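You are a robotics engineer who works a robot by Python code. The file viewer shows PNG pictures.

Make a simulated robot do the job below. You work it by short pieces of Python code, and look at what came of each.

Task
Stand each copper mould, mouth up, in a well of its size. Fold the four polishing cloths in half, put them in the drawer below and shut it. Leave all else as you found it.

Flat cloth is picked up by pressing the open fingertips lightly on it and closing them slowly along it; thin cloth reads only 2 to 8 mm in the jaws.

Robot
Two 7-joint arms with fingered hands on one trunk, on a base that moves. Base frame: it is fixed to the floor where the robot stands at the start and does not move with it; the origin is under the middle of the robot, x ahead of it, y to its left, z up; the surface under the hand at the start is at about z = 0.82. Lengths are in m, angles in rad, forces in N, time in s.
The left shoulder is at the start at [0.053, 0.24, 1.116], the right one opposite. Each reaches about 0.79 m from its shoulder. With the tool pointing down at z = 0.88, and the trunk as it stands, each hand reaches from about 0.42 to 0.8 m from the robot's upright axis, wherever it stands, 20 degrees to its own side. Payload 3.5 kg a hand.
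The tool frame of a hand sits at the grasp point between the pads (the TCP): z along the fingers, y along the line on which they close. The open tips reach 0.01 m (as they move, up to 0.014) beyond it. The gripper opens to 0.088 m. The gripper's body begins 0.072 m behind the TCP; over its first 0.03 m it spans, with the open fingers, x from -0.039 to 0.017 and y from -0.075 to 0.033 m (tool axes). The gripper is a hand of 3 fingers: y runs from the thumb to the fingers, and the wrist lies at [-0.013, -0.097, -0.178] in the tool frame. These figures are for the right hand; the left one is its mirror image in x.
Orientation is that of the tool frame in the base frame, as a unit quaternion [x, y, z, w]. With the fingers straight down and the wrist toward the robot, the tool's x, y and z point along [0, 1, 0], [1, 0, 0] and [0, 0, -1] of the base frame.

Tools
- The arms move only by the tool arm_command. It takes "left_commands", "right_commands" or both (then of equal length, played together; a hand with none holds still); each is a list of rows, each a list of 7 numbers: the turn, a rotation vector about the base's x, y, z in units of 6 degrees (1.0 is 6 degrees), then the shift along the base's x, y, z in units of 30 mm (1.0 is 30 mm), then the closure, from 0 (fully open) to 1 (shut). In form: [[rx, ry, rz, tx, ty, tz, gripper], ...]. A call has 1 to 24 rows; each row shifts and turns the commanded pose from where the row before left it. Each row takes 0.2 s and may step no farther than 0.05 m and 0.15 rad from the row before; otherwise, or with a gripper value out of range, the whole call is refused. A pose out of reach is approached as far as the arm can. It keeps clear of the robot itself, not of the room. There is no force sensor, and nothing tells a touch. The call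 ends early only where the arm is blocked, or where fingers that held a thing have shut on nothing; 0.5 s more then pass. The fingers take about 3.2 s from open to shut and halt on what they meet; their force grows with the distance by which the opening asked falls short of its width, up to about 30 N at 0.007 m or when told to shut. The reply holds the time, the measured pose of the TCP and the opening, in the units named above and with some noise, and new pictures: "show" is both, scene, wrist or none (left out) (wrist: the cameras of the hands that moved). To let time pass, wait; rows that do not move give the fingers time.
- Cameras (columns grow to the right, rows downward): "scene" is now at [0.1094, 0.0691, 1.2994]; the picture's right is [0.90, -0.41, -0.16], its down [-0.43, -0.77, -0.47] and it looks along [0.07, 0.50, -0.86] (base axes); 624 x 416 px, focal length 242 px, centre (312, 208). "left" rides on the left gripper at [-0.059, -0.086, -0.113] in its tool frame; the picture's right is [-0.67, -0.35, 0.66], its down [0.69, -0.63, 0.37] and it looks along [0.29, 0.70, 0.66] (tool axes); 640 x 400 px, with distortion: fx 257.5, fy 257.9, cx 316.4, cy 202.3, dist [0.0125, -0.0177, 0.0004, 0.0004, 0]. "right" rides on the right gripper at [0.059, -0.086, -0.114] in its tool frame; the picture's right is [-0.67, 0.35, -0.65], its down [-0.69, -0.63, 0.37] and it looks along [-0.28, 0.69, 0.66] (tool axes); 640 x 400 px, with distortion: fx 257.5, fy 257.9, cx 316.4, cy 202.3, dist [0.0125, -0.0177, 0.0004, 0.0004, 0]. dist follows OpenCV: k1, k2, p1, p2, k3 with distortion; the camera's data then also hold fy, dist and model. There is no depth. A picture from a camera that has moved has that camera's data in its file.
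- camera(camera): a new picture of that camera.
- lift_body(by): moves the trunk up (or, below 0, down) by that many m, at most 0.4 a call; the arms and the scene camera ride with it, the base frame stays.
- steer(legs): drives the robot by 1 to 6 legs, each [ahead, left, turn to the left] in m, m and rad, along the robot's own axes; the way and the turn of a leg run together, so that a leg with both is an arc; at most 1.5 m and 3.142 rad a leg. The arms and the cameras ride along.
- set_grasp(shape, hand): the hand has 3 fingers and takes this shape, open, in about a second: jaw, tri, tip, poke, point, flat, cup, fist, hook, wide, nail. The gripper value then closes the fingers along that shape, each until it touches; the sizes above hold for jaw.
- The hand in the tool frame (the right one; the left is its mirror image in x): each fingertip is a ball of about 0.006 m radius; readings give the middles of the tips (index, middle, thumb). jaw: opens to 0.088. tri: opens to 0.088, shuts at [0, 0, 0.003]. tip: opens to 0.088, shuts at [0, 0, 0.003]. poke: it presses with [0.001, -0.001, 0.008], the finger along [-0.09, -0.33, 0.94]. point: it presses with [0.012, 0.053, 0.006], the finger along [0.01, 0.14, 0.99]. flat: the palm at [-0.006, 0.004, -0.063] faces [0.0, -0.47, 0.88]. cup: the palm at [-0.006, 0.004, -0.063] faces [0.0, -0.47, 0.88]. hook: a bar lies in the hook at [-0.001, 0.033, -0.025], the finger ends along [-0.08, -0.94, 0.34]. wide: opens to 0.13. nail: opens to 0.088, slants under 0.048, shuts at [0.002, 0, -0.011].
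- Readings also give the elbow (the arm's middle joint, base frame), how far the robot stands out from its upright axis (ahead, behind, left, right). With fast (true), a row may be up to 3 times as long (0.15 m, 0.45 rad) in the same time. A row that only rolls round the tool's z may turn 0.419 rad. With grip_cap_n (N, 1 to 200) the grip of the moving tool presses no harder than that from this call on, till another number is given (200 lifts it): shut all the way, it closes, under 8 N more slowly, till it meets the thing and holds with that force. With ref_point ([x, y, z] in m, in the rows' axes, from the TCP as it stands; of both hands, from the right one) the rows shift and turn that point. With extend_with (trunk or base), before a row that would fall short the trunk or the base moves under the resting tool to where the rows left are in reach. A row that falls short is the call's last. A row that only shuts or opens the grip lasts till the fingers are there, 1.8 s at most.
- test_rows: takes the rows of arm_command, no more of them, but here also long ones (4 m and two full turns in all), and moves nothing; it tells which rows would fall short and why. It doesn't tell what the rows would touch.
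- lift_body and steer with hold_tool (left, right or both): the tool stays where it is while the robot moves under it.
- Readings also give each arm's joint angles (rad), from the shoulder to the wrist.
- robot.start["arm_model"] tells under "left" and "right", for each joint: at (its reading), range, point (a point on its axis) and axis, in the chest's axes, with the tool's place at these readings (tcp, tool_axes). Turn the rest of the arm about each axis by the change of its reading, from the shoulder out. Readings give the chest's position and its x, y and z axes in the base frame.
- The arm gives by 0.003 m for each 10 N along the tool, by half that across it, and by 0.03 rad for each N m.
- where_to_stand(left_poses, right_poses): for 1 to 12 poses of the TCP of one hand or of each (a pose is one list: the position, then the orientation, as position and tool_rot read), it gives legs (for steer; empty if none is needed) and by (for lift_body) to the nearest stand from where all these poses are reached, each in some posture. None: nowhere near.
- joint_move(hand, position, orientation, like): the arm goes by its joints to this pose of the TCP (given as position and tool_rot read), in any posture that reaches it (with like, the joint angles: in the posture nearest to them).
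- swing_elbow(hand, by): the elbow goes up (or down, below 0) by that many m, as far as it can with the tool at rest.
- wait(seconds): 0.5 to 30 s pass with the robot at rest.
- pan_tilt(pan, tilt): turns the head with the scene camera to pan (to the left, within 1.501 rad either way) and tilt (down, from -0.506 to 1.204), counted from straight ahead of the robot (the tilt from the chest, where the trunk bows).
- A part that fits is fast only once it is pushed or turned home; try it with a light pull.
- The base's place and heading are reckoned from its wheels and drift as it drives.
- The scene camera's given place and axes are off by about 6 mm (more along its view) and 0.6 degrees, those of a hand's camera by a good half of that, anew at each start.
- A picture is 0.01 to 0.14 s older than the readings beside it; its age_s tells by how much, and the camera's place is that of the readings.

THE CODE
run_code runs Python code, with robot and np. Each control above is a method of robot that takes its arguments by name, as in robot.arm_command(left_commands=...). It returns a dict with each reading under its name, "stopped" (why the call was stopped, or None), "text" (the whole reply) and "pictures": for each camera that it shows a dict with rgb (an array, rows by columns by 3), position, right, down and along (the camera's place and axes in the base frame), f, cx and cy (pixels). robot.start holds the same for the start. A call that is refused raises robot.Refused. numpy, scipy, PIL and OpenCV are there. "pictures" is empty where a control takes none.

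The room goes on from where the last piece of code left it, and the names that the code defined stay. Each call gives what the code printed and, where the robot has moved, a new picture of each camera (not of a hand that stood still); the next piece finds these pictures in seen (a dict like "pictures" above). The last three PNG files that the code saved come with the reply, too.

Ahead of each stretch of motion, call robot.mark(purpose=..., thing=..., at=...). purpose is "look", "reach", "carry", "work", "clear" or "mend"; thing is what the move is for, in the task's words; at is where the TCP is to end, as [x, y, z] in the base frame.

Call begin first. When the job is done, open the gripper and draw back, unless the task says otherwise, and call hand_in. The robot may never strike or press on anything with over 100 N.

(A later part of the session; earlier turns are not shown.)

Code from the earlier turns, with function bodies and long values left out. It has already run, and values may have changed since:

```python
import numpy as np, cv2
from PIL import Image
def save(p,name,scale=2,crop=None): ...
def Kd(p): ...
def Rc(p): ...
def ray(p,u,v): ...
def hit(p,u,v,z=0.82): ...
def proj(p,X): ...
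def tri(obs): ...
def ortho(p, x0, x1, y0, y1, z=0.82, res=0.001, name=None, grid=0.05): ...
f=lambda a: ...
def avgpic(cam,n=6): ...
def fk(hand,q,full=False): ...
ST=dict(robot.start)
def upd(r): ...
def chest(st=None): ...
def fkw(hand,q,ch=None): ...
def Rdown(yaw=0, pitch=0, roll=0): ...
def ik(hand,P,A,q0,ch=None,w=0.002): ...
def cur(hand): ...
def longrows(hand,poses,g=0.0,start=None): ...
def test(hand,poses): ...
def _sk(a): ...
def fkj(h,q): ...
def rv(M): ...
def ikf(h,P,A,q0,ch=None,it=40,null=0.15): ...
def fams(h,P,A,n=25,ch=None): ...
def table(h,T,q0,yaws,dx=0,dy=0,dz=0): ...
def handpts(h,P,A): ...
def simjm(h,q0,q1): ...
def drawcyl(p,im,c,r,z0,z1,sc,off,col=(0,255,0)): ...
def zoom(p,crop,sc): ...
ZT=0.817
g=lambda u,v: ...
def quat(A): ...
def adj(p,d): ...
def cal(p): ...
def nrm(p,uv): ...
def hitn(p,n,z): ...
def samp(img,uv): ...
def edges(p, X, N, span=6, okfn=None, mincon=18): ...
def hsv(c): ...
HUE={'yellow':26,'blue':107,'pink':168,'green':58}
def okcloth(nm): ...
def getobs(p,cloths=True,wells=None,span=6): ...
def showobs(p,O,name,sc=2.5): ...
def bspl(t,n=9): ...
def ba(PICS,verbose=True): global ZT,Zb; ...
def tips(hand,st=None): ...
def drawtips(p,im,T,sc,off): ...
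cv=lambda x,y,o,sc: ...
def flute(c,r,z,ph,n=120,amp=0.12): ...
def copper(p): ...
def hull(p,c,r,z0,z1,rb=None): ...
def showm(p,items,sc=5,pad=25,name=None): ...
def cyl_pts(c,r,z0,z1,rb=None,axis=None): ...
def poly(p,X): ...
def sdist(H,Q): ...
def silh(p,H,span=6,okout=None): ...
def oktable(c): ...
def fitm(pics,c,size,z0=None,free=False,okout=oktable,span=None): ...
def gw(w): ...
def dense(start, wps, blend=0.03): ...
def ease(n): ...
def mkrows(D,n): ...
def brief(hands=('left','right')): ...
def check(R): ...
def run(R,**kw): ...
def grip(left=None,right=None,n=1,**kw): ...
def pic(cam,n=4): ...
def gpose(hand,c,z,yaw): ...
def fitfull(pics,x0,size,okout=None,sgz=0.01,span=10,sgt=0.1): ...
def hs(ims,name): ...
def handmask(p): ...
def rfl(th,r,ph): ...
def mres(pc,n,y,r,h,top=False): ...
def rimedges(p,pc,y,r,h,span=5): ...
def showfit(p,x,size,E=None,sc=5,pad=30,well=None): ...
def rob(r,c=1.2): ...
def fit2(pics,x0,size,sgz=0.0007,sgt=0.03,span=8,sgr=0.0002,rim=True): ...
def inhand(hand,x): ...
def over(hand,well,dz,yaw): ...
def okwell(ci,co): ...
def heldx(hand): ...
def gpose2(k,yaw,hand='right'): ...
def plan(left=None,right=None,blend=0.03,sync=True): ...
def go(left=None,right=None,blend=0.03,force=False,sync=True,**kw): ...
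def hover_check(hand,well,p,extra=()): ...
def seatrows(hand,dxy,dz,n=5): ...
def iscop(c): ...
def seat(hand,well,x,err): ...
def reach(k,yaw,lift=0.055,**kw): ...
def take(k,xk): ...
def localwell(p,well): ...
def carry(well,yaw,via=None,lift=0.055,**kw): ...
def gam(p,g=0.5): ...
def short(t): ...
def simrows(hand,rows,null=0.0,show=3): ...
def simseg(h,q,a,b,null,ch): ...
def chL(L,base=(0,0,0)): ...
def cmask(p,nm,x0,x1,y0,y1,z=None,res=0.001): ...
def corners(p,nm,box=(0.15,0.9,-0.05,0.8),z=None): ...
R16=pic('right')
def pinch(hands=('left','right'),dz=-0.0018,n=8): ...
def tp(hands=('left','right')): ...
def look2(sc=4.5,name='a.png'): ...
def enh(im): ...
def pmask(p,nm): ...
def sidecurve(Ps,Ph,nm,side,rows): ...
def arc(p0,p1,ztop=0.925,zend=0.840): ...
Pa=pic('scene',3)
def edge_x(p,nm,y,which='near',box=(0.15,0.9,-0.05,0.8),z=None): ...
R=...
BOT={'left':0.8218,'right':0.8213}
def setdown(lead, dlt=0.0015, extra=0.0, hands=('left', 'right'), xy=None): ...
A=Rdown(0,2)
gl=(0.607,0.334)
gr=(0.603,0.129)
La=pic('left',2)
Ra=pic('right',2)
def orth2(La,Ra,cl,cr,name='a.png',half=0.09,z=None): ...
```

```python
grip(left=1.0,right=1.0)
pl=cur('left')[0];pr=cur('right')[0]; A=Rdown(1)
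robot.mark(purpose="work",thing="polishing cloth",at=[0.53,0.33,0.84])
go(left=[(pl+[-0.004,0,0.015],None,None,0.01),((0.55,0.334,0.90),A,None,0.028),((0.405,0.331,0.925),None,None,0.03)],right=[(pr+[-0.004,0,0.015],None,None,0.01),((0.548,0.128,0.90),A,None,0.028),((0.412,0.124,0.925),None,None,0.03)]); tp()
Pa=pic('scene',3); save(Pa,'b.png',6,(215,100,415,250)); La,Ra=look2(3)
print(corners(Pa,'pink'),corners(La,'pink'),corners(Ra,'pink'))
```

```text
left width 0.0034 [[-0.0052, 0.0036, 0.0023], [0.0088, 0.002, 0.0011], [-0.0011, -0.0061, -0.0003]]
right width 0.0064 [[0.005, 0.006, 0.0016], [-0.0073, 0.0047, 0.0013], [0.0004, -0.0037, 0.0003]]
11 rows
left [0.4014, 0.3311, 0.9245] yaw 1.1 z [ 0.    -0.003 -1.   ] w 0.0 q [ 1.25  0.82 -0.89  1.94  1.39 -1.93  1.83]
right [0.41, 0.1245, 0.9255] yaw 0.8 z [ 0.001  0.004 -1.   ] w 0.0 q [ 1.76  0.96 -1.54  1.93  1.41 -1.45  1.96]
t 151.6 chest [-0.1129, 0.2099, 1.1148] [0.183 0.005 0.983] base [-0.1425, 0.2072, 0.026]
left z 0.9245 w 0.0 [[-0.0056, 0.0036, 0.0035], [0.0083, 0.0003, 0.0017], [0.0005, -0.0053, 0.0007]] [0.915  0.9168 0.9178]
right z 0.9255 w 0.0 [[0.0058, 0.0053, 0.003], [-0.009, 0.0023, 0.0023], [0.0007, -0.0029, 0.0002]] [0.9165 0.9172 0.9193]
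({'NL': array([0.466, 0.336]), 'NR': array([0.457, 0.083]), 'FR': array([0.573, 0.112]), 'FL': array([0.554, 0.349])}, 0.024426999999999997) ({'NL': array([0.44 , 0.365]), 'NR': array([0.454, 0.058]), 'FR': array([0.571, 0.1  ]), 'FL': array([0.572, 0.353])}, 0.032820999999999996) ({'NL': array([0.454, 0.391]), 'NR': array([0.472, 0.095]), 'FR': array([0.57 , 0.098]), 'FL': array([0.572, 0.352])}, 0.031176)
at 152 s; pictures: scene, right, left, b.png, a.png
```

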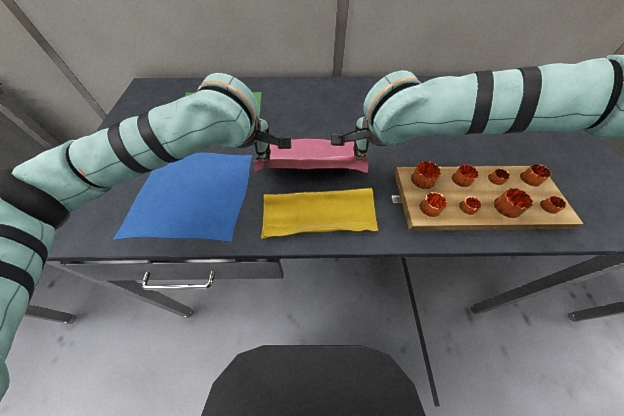

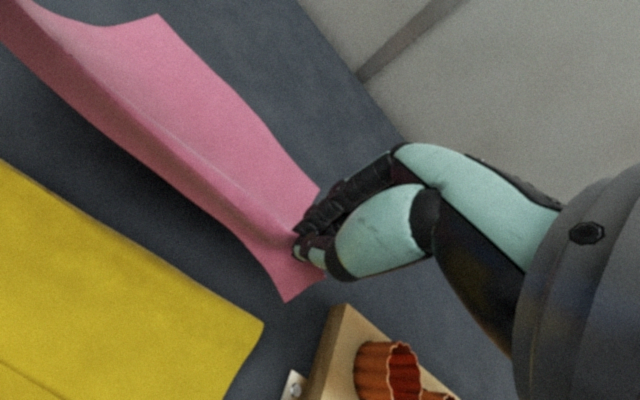

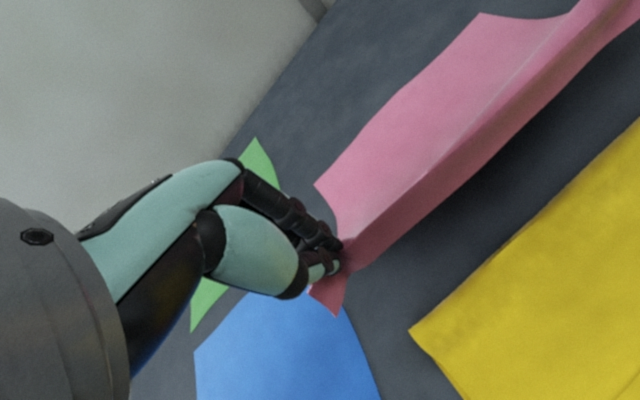

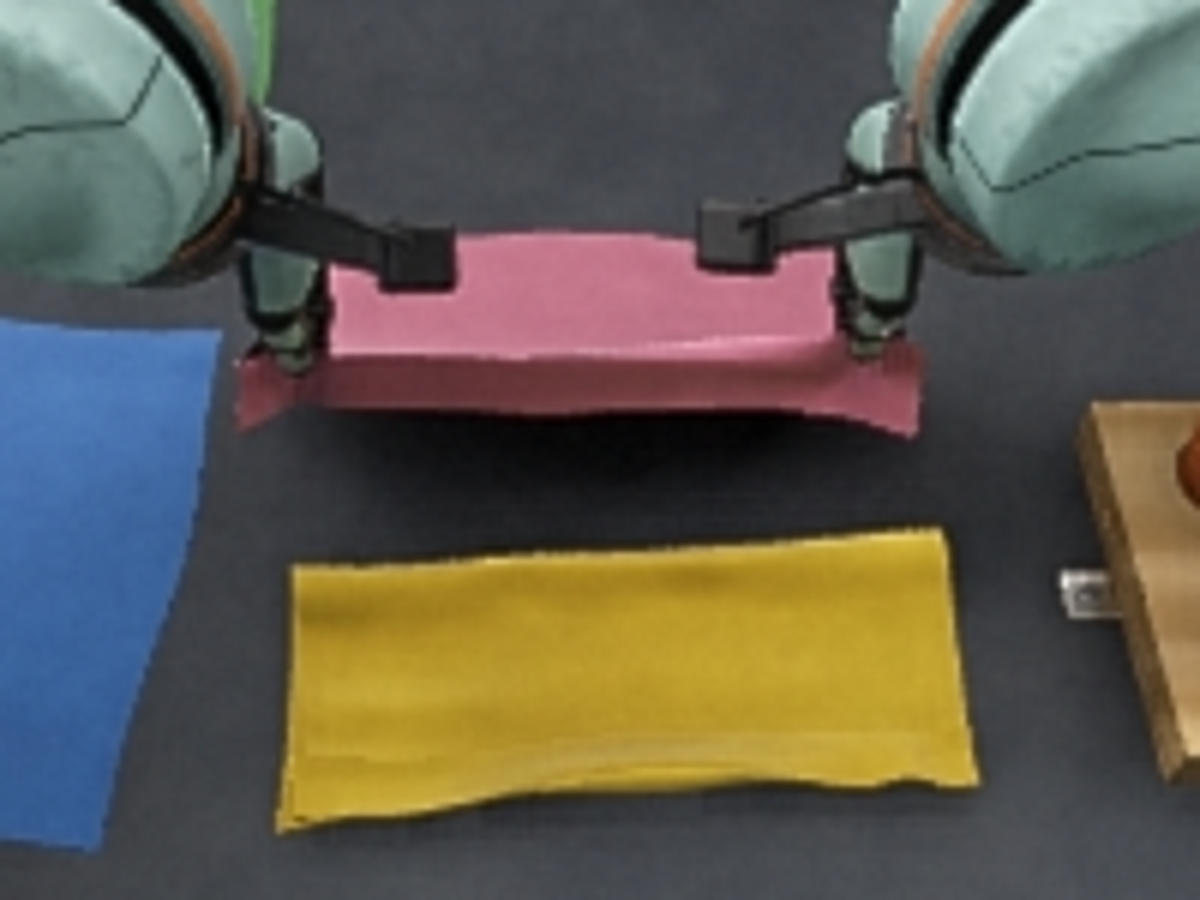

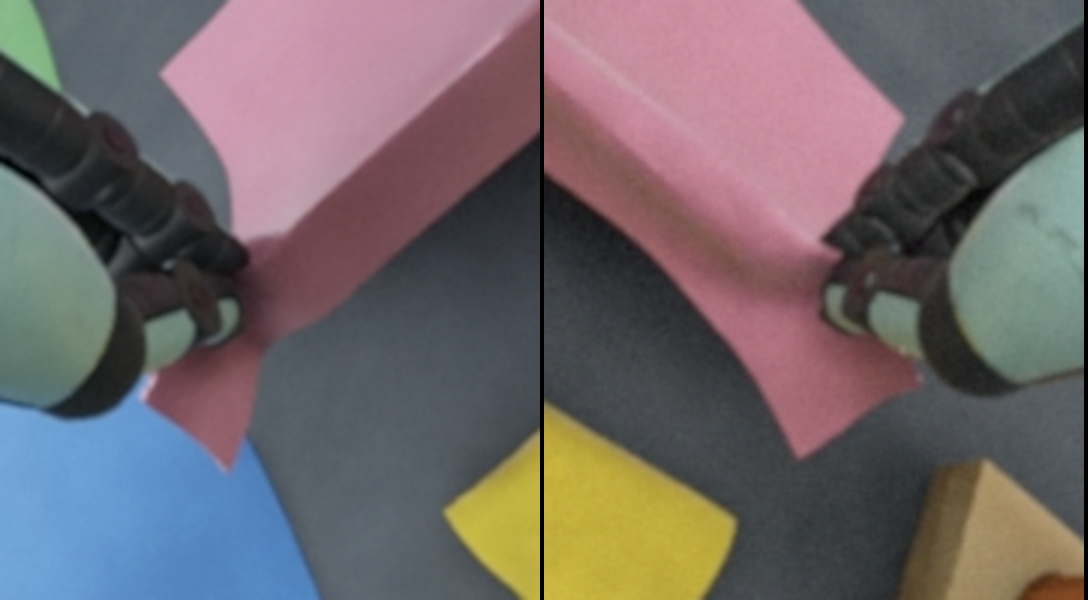

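```python
cPa,cLa,cRa=cal(Pa),cal(La),cal(Ra)
for nm,obs,h in [('L corner',[(cLa,*cv(230,470,(260,160),3)),(cPa,*cv(236,434,(215,100),6))],'left'),('L crest',[(cLa,*cv(143,400,(260,160),3)),(cPa,*cv(235,360,(215,100),6))],'left'),
               ('R corner',[(cRa,*cv(256,457,(200,150),3)),(cPa,*cv(917,437,(215,100),6))],'right'),('R crest',[(cRa,*cv(375,378,(200,150),3)),(cPa,*cv(921,348,(215,100),6))],'right')]:
    X,e=tri(obs); print(nm,X,X-cur(h)[0],e)
```

```text
L corner [0.3793 0.3539 0.9009] [-0.0221  0.0228 -0.0236] [array([1.8, 0.1]), array([-0.4, -0.4])]
L crest [0.3882 0.3493 0.9289] [-0.0132  0.0182  0.0044] [array([0.3, 0.1]), array([-0.1, -0.1])]
R corner [0.391  0.1027 0.8929] [-0.019  -0.0218 -0.0326] [array([ 0.6, -0. ]), array([-0.2,  0.1])]
R crest [0.4001 0.1071 0.9297] [-0.0099 -0.0174  0.0042] [array([ 0.1, -0. ]), array([-0.,  0.])]
at 152 s; pictures: none, as the robot has not moved
```

```python
def arc(p0,p1,ztop=0.925,zend=0.840):
    p0=np.array(p0);p1=np.array(p1); out=[]
    for s_,z in((0.35,ztop),(0.68,ztop-0.02),(0.9,ztop-0.052),(1.0,zend)):
        out.append(((*(p0[:2]+(p1-p0[:2])*s_),z),None,None,0.025 if s_<1 else 0.015))
    return out
go(left=arc(cur('left')[0],(0.533,0.330),0.92,0.843),right=arc(cur('right')[0],(0.527,0.124),0.92,0.843))
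_=look2(3,'c.png')
robot.mark(purpose="clear",thing="polishing cloth",at=[0.50,0.33,0.93])
w=gw(0.07)
rows=[[0,0,0,0.1,0,0.05,w],[0,0,0,0.1,0,0.05,w],[0,0,0,0.1,0,0.1,w],[0,0,0,0.05,0,0.2,w],[0,0,0,0,0,0.5,w],[0,0,0,-0.3,0,0.8,w],[0,0,0,-0.6,0,0.8,w],[0,0,0,-0.4,0,0.3,w]]
run({'left':rows,'right':rows}); brief()
Pa=pic('scene',3); save(Pa,'b.png',6,(215,100,415,250))
La=pic('left',2);Ra=pic('right',2)
hs([ortho(cal(La),0.38,0.62,0.15,0.39,z=ZT+0.004,res=0.0004,grid=0),ortho(cal(Ra),0.38,0.62,0.04,0.28,z=ZT+0.004,res=0.0004,grid=0)],'a.png')
```

```text
9 rows
left [0.5334, 0.3298, 0.8429] yaw 1.1 z [-0.004 -0.001 -1.   ] w 0.0 q [ 1.28  0.55 -0.92  1.21  1.07 -1.42  1.28]
right [0.5274, 0.1234, 0.843] yaw 0.6 z [-0.001  0.004 -1.   ] w 0.0 q [ 1.58  0.7  -1.51  1.3   1.28 -1.14  1.53]
t 153.9 chest [-0.1123, 0.2098, 1.1148] [0.184 0.005 0.983] base [-0.1425, 0.2072, 0.026]
left [0.5061, 0.3304, 0.9268] yaw 1.1 z [-0.003 -0.    -1.   ] w 0.0704 q [ 1.34  0.65 -0.84  1.44  1.26 -1.7   1.43]
right [0.4989, 0.1222, 0.9262] yaw 0.6 z [-0.     0.003 -1.   ] w 0.0694 q [ 1.72  0.83 -1.49  1.52  1.44 -1.31  1.62]
t 156.0 chest [-0.1122, 0.2098, 1.1152] [0.184 0.005 0.983] base [-0.1425, 0.2072, 0.026]
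at 156 s; pictures: scene, right, left, c.png, b.png, a.png
```

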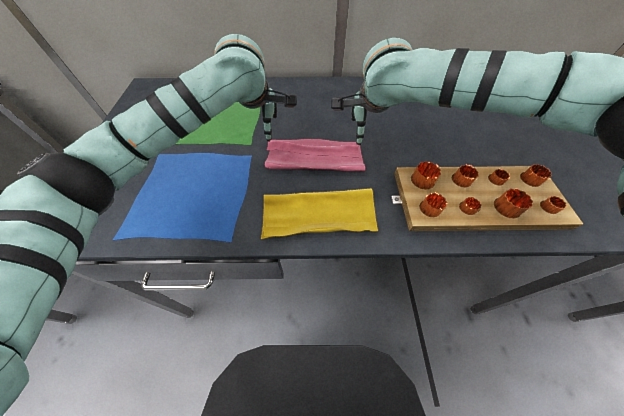

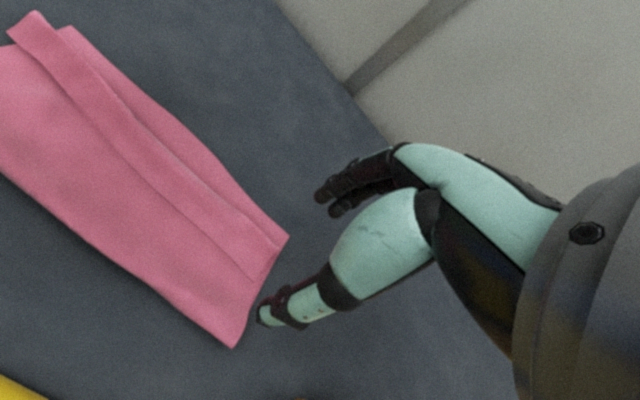

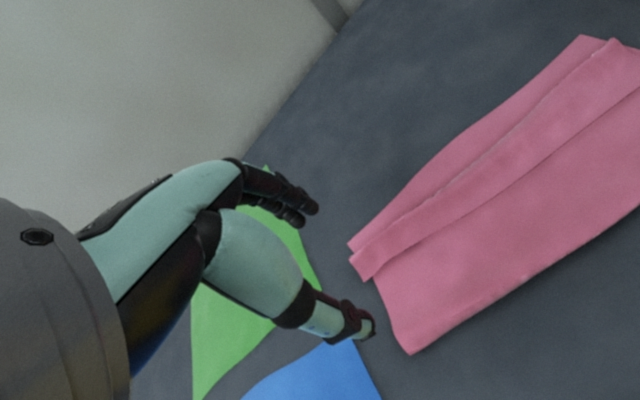

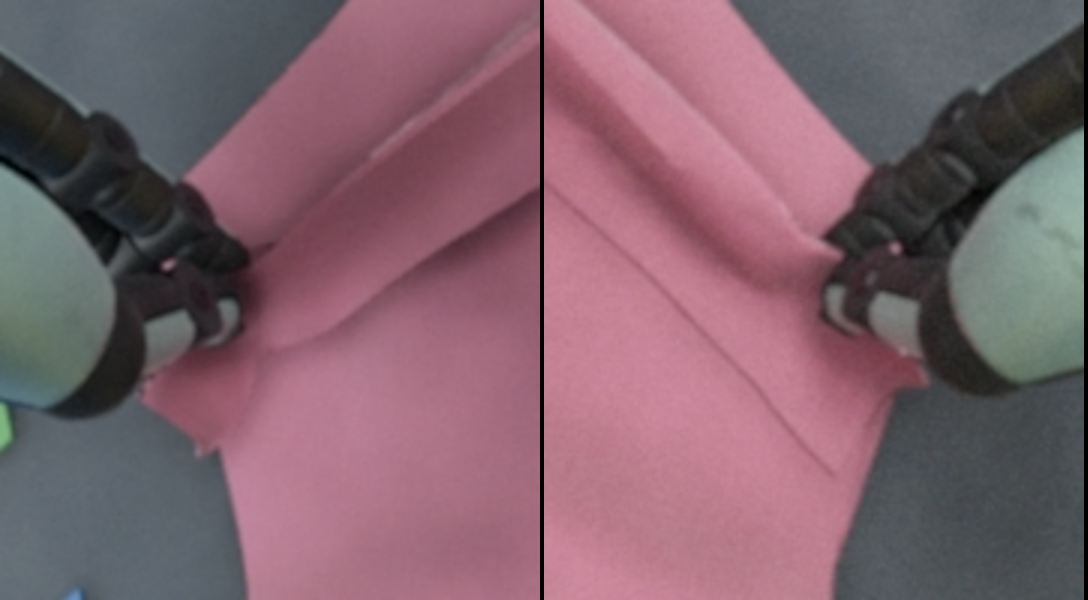

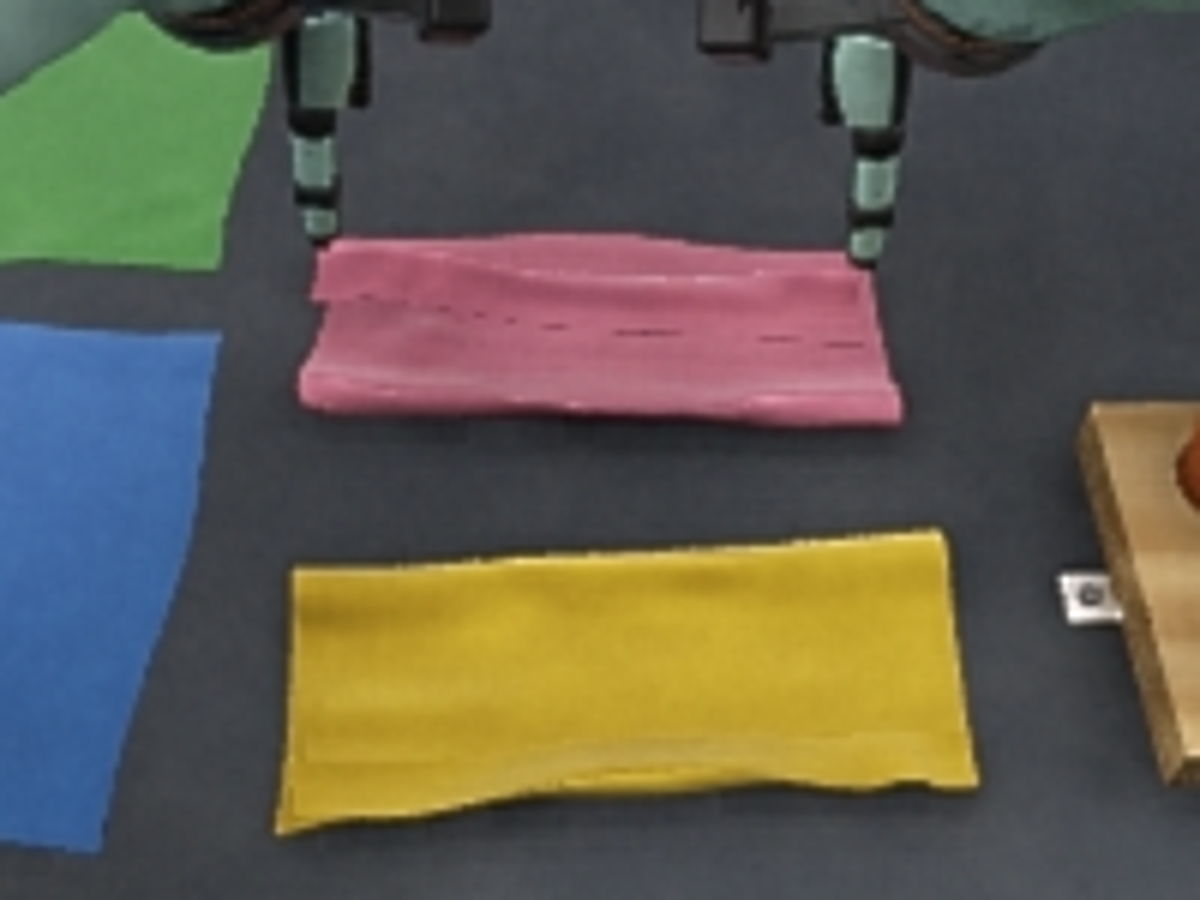

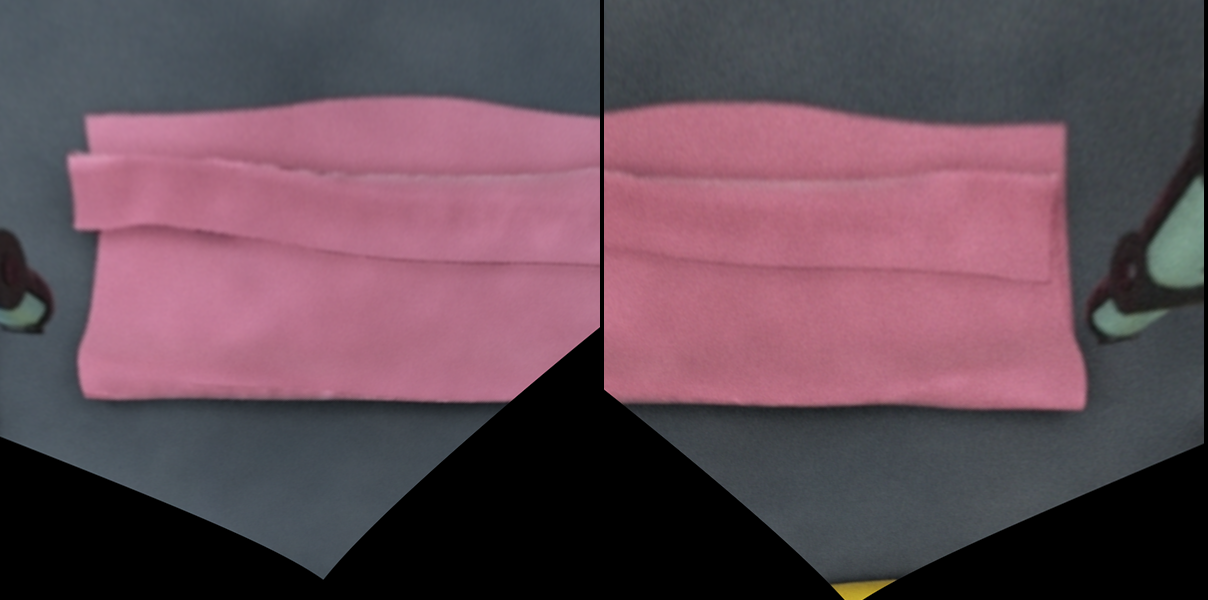

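```python
robot.mark(purpose="reach",thing="polishing cloth",at=[0.46,0.63,0.832])
r=upd(robot.steer(legs=[[0.006,0.323,0.0]])); print(r['stopped']); brief()
Pa=pic('scene',6); La=pic('left',2);Ra=pic('right',2); Pb2=Pa
save(Pa,'a.png',2.5)
for nm in HUE: print(nm,corners(Pa,nm))
print(corners(La,'blue')[0],corners(Ra,'blue')[0],corners(La,'green')[0],corners(Ra,'green')[0])
```

```text
None
left [0.5009, 0.6525, 0.9269] yaw 1.5 z [-0.004 -0.001 -1.   ] w 0.0704 q [ 1.34  0.65 -0.84  1.44  1.26 -1.7   1.44]
right [0.4955, 0.4446, 0.9267] yaw 1.0 z [-0.001  0.001 -1.   ] w 0.0694 q [ 1.72  0.83 -1.49  1.52  1.44 -1.31  1.62]
t 158.6 chest [-0.1163, 0.5289, 1.1153] [0.183 0.007 0.983] base [-0.1448, 0.529, 0.034]
yellow ({'NL': array([0.256, 0.336]), 'NR': array([0.285, 0.069]), 'FR': array([0.405, 0.069]), 'FL': array([0.377, 0.336])}, 0.030931999999999998)
blue ({'NL': array([0.244, 0.656]), 'NR': array([0.249, 0.396]), 'FR': array([0.511, 0.4  ]), 'FL': array([0.507, 0.653])}, 0.069197)
pink ({'NL': array([0.464, 0.35 ]), 'NR': array([0.462, 0.085]), 'FR': array([0.574, 0.099]), 'FL': array([0.576, 0.351])}, 0.030125)
green ({'NL': array([0.54 , 0.662]), 'NR': array([0.551, 0.408]), 'FR': array([0.802, 0.436]), 'FL': array([0.804, 0.617])}, 0.05416)
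{'NL': array([0.417, 0.652]), 'NR': array([0.508, 0.444]), 'FR': array([0.51 , 0.444]), 'FL': array([0.508, 0.657])} {'NL': array([0.501, 0.656]), 'NR': array([0.427, 0.392]), 'FR': array([0.509, 0.401]), 'FL': array([0.506, 0.656])} {'NL': array([0.54 , 0.666]), 'NR': array([0.554, 0.406]), 'FR': array([0.816, 0.42 ]), 'FL': array([0.806, 0.674])} {'NL': array([0.539, 0.664]), 'NR': array([0.551, 0.406]), 'FR': array([0.81 , 0.415]), 'FL': array([0.803, 0.671])}
at 159 s; pictures: scene, right, left, a.png
```

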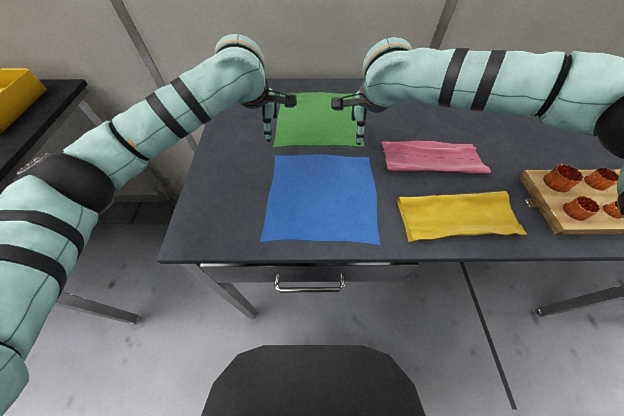

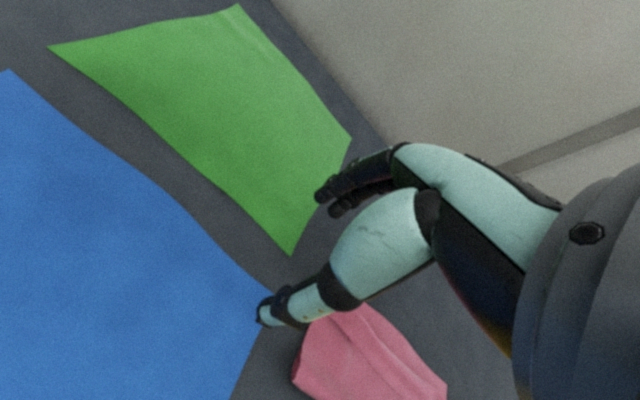

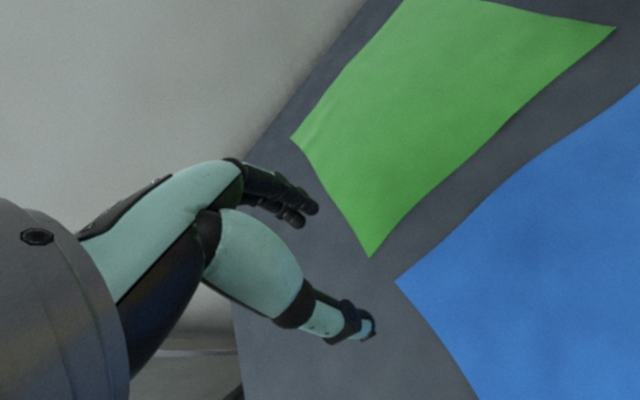

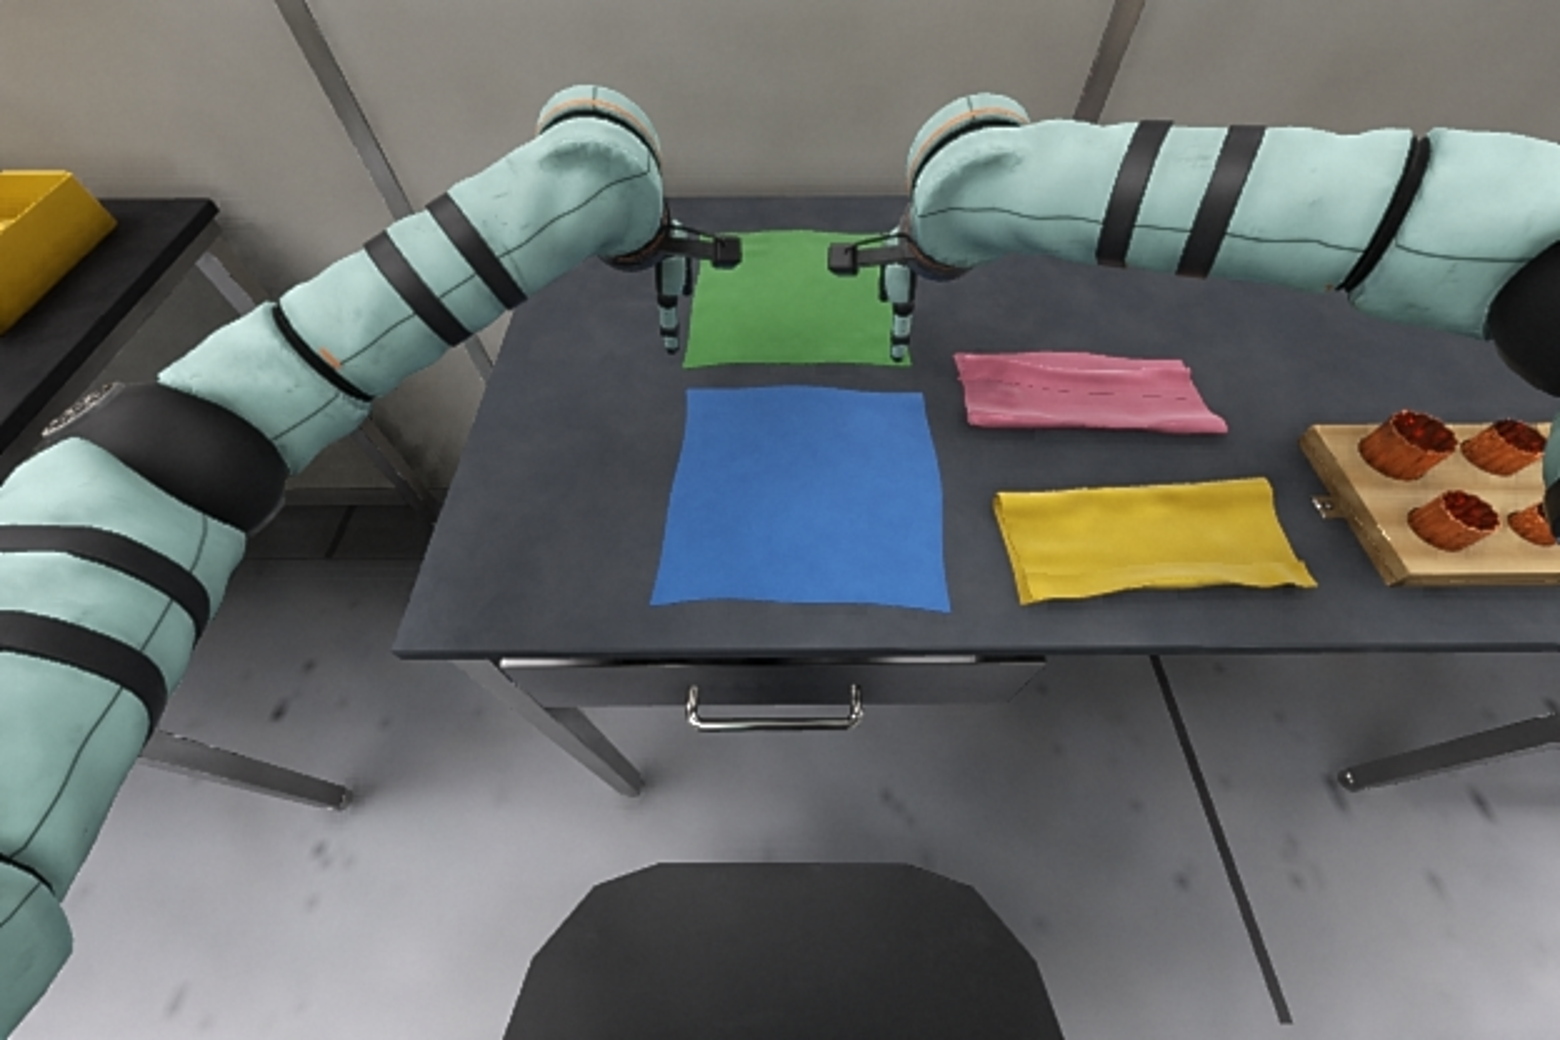

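```python
print([edge_x(Pa,'blue',y,'far') for y in(0.632,0.425)],edge_x(La,'blue',0.632,'far'),edge_x(Ra,'blue',0.425,'far'))
BOT={'left':0.8217,'right':0.8215}
A=Rdown(0.8,0.3); gl=(0.459,0.631); gr=(0.460,0.4255)
robot.mark(purpose="reach",thing="polishing cloth",at=[*gl,0.831])
go(left=[((*gl,0.88),A,None,0.03),((*gl,0.841),None,None,0.02)],right=[((*gr,0.88),A,None,0.03),((*gr,0.841),None,None,0.02)],blend=0.025); tp()
La=pic('left',2);Ra=pic('right',2); orth2(La,Ra,gl,gr,'b.png')
xy={}
for h,p,g_ in(('left',La,gl),('right',Ra,gr)):
    T=tips(h); e=max(edge_x(p,'blue',g_[1]+d,'far') for d in(-0.012,0.012) ) ; print(h,'edge',e,'fingers',T[:2,0]); 
```

```text
[np.float64(0.5095), np.float64(0.5105)] 0.5095 0.5085
6 rows
left [0.4601, 0.6302, 0.8413] yaw 0.9 z [ 0.006  0.    -1.   ] w 0.0704 q [ 1.17  0.61 -0.92  1.57  1.06 -1.63  1.55]
right [0.4615, 0.4246, 0.8414] yaw 1.0 z [ 0.008  0.003 -1.   ] w 0.0694 q [ 1.55  0.86 -1.54  1.66  1.18 -1.24  1.78]
t 160.9 chest [-0.1166, 0.5276, 1.1153] [0.183 0.006 0.983] base [-0.1448, 0.5288, 0.034]
left z 0.8413 w 0.0704 [[-0.0048, 0.0407, 0.003], [0.0094, 0.0405, 0.0034], [0.0002, -0.0407, 0.0028]] [0.8325 0.8321 0.8323]
right z 0.8414 w 0.0694 [[0.0051, 0.0409, 0.0034], [-0.0096, 0.0409, 0.002], [0.0, -0.0418, 0.0037]] [0.8324 0.8337 0.8313]
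left edge 0.5085 fingers [0.5009 0.5005]
right edge 0.5085 fingers [0.5023 0.5026]
at 161 s; pictures: scene, right, left, b.png
```

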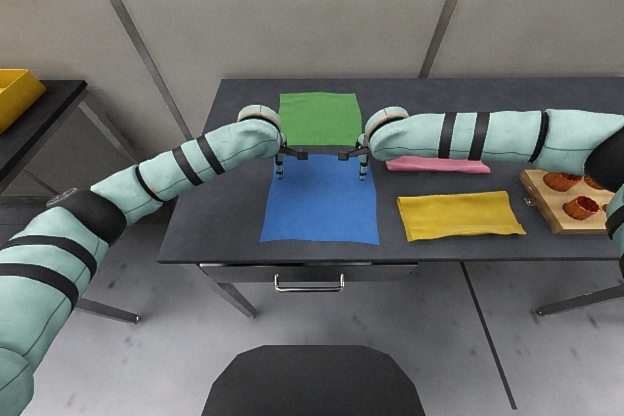

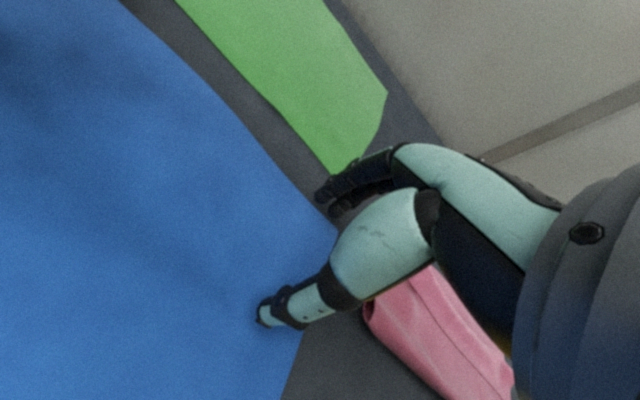

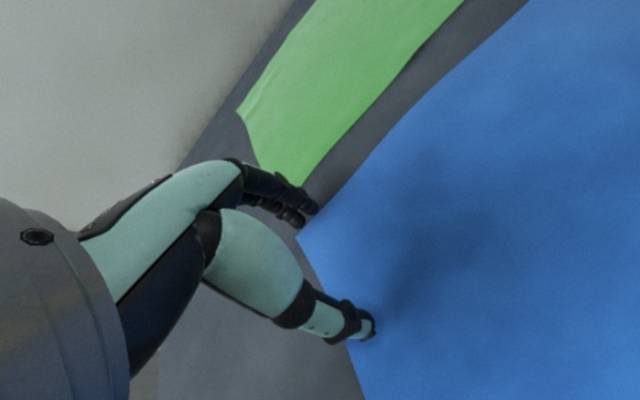

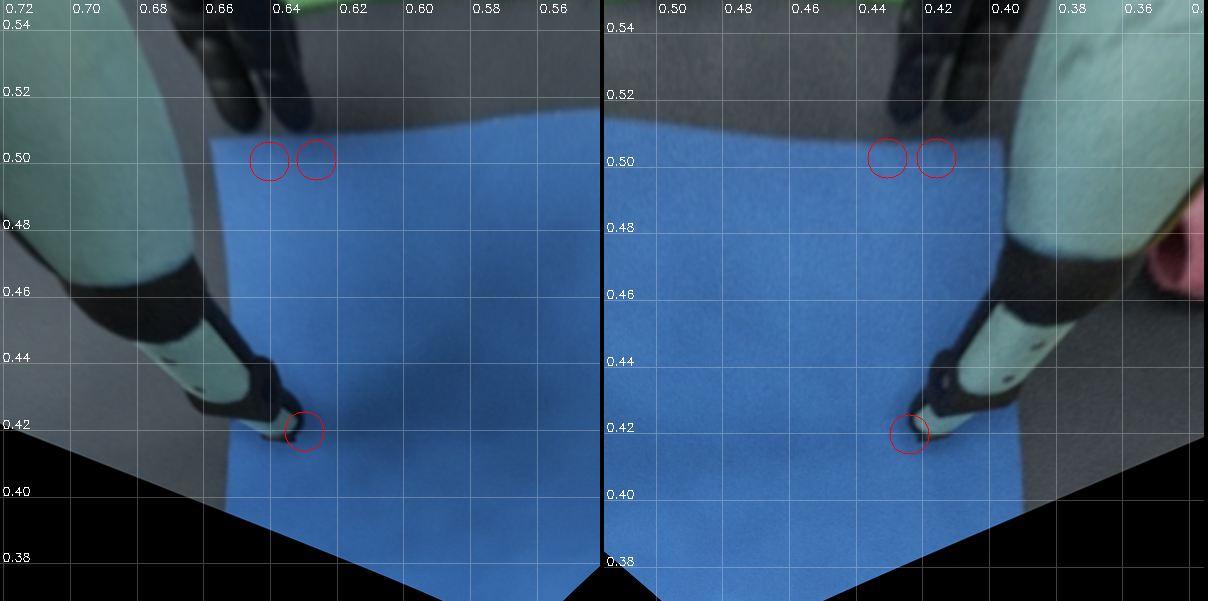

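```python
setdown('fingers',0.0004,xy={'left':(0.4585,0.6305),'right':(0.458,0.4245)})
robot.mark(purpose="work",thing="polishing cloth",at=[0.285,0.63,0.84])
run({h:[[0,0,0,0,0,0,gw(0.022)]] for h in('left','right')}); tp(); _=look2()
```

```text
left pitch 0.1 [0.4585 0.6305 0.831 ]
right pitch -0.5 [0.458  0.4245 0.8313]
2 rows
left [0.459, 0.6305, 0.8314] yaw 1.0 z [ 0.006  0.    -1.   ] w 0.0701 q [ 1.16  0.61 -0.93  1.57  1.04 -1.61  1.54]
right [0.4579, 0.4248, 0.8307] yaw 1.0 z [-0.007  0.004 -1.   ] w 0.0693 q [ 1.54  0.85 -1.54  1.65  1.18 -1.24  1.78]
t 162.3 chest [-0.117, 0.5275, 1.1153] [0.182 0.006 0.983] base [-0.1448, 0.5288, 0.034]
left z 0.8314 w 0.0701 [[-0.0048, 0.0407, 0.003], [0.0094, 0.0405, 0.0034], [0.0002, -0.0418, 0.0028]] [0.8226 0.8222 0.8224]
right z 0.8307 w 0.0693 [[0.0051, 0.0409, 0.0034], [-0.0096, 0.0409, 0.002], [0.0, -0.0418, 0.0037]] [0.821  0.8224 0.8213]
STOPPED stopped in row 1 (right hand): the held thing left the tool; the commanded pose is now the measured one
time: 164.1
left_position: [0.4586, 0.6305, 0.8313]
left_tool_rot: [0.702, 0.713, 0.002, 0.002]
left_grip_width: 0.0122
left_shape: jaw
left_fingertips: [[-0.0049, 0.007, 0.0023], [0.0087, 0.0104, 0.0025], [-0.001, -0.0058, 0.0002]]
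left_joint angles: [1.157, 0.607, -0.934, 1.567, 1.038, -1.611, 1.545]
left_elbow: [0.185, 0.871, 0.992]
right_position: [0.4575, 0.4247, 0.831]
right_tool_rot: [0.701, 0.713, -0.001, -0.004]
right_grip_width: 0.0203
right_shape: jaw
right_fingertips: [[0.0053, 0.0181, 0.0038], [-0.0092, 0.0166, 0.0027], [-0.0001, -0.0205, 0.0028]]
right_joint angles: [1.538, 0.855, -1.539, 1.655, 1.178, -1.237, 1.778]
right_elbow: [0.225, 0.173, 1.107]
left joints allow a turn about the tool's z of: [1.92, -1.745]
right joints allow a turn about the tool's z of: [1.745, -0.698]
trunk travel left (down, up): [-0.194, 0.26]
robot x, y, heading: [-0.1448, 0.5288, 0.034]
stands out: [0.65, 0.26, 0.4, 0.44]
chest position: [-0.1172, 0.5276, 1.1153]
chest axes: [[0.9827, 0.0319, -0.1824], [-0.0324, 0.9995, 0.0001], [0.1823, 0.0058, 0.9832]]
head pan, tilt: [-0.002, 0.799]
stopped in row 1 (right hand): the held thing left the tool; the commanded pose is now the measured one
left z 0.8313 w 0.0122 [[-0.0049, 0.007, 0.0023], [0.0087, 0.0104, 0.0025], [-0.001, -0.0058, 0.0002]] [0.823  0.8229 0.8251]
right z 0.831 w 0.0203 [[0.0053, 0.0181, 0.0038], [-0.0092, 0.0166, 0.0027], [-0.0001, -0.0205, 0.0028]] [0.8211 0.8221 0.8223]
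at 165 s; pictures: scene, right, left, a.png
```

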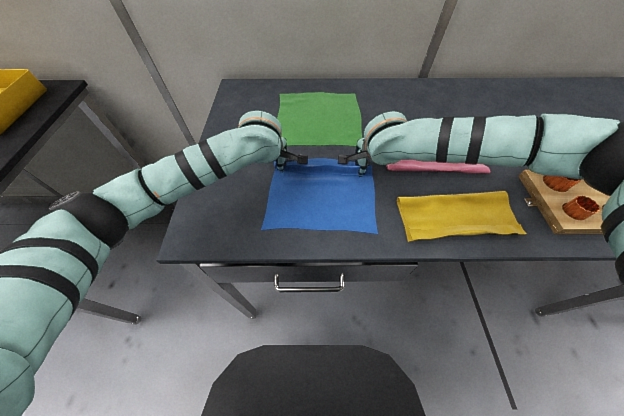

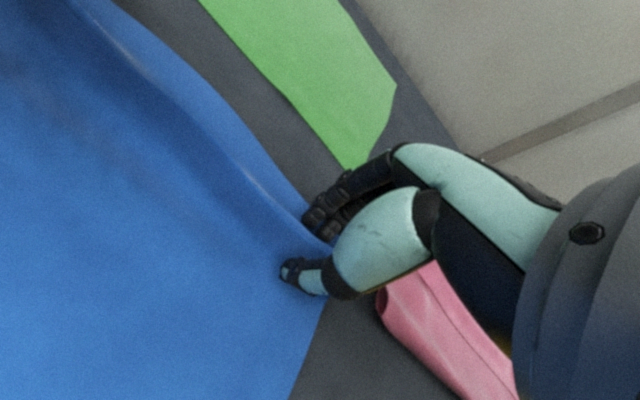

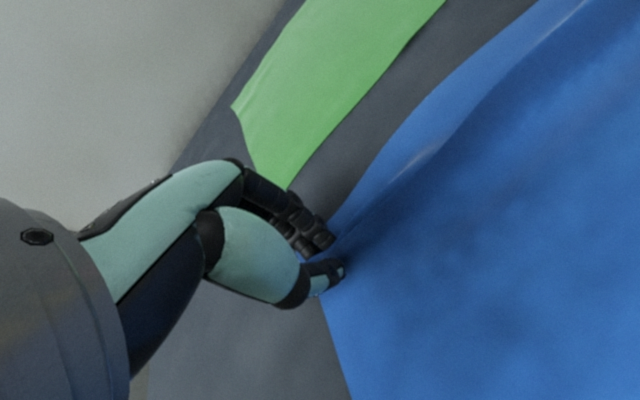

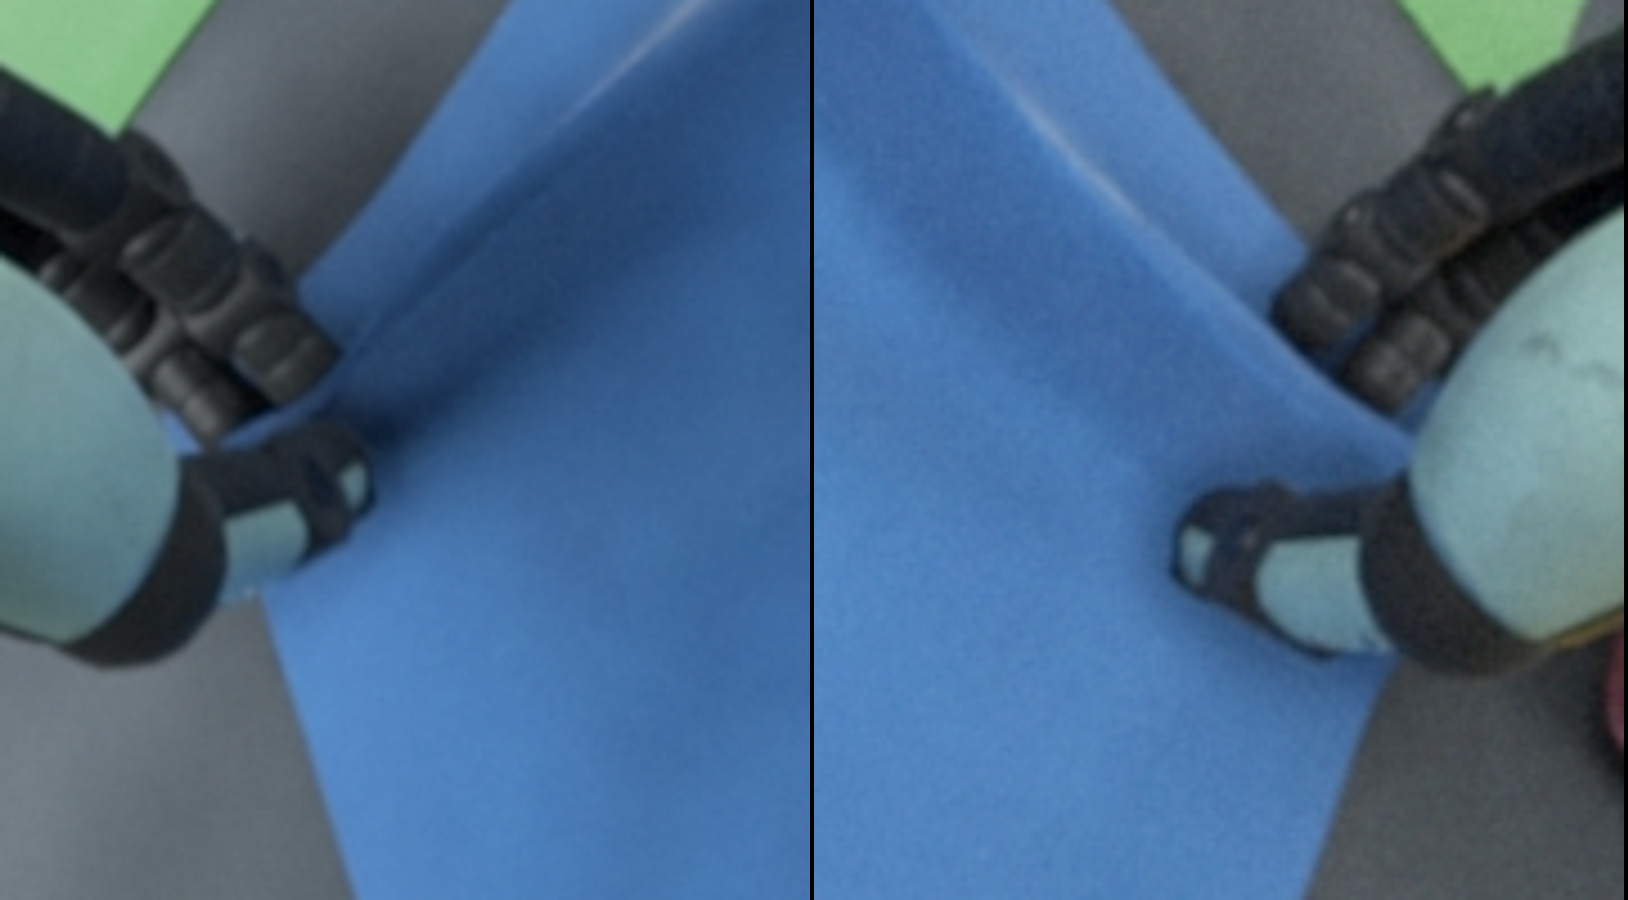

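```python
grip(left=1.0,right=1.0); _=look2(4,'c.png')
Pa=pic('scene',3); Cn=corners(Pa,'blue')[0]; print(Cn)
pl=cur('left')[0];pr=cur('right')[0]; A=Rdown(1)
ok=go(left=[(pl+[0,0,0.012],None,None,0.008),((0.425,0.630,0.92),A,None,0.025)],right=[(pr+[0,0,0.012],None,None,0.008),((0.425,0.424,0.92),A,None,0.025)]); tp()
Pa=pic('scene',3); save(Pa,'b.png',6,(215,110,415,260)); La,Ra=look2(3); print(corners(Pa,'blue')[0])
```

```text
left width 0.0022 [[-0.0053, 0.0048, 0.0028], [0.0078, 0.0043, 0.0008], [-0.0018, -0.0064, 0.0011]]
right width 0.0 [[0.006, 0.0017, 0.0037], [-0.0101, 0.0017, 0.0039], [-0.0003, -0.0084, 0.003]]
{'NL': array([0.275, 0.658]), 'NR': array([0.272, 0.399]), 'FR': array([0.453, 0.403]), 'FL': array([0.446, 0.646])}
6 rows
left [0.4249, 0.63, 0.919] yaw 0.8 z [ 0.  0. -1.] w 0.0021 q [ 1.25  0.7  -0.85  1.79  1.31 -1.92  1.73]
right [0.4246, 0.4234, 0.9189] yaw 1.0 z [-0.001 -0.001 -1.   ] w 0.0 q [ 1.69  0.99 -1.49  1.88  1.39 -1.42  1.85]
t 169.2 chest [-0.1169, 0.5275, 1.1153] [0.183 0.006 0.983] base [-0.1448, 0.5288, 0.034]
left z 0.919 w 0.0021 [[-0.0053, 0.0048, 0.0028], [0.0078, 0.0043, 0.0008], [-0.0018, -0.0064, 0.0011]] [0.9102 0.9122 0.9119]
right z 0.9189 w 0.0 [[0.0056, 0.0037, 0.0042], [-0.0087, 0.0006, 0.0032], [0.0, -0.0069, 0.0031]] [0.9087 0.9097 0.9098]
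{'NL': array([0.278, 0.656]), 'NR': array([0.275, 0.397]), 'FR': array([0.517, 0.373]), 'FL': array([0.483, 0.665])}
at 170 s; pictures: scene, right, left, c.png, b.png, a.png
```

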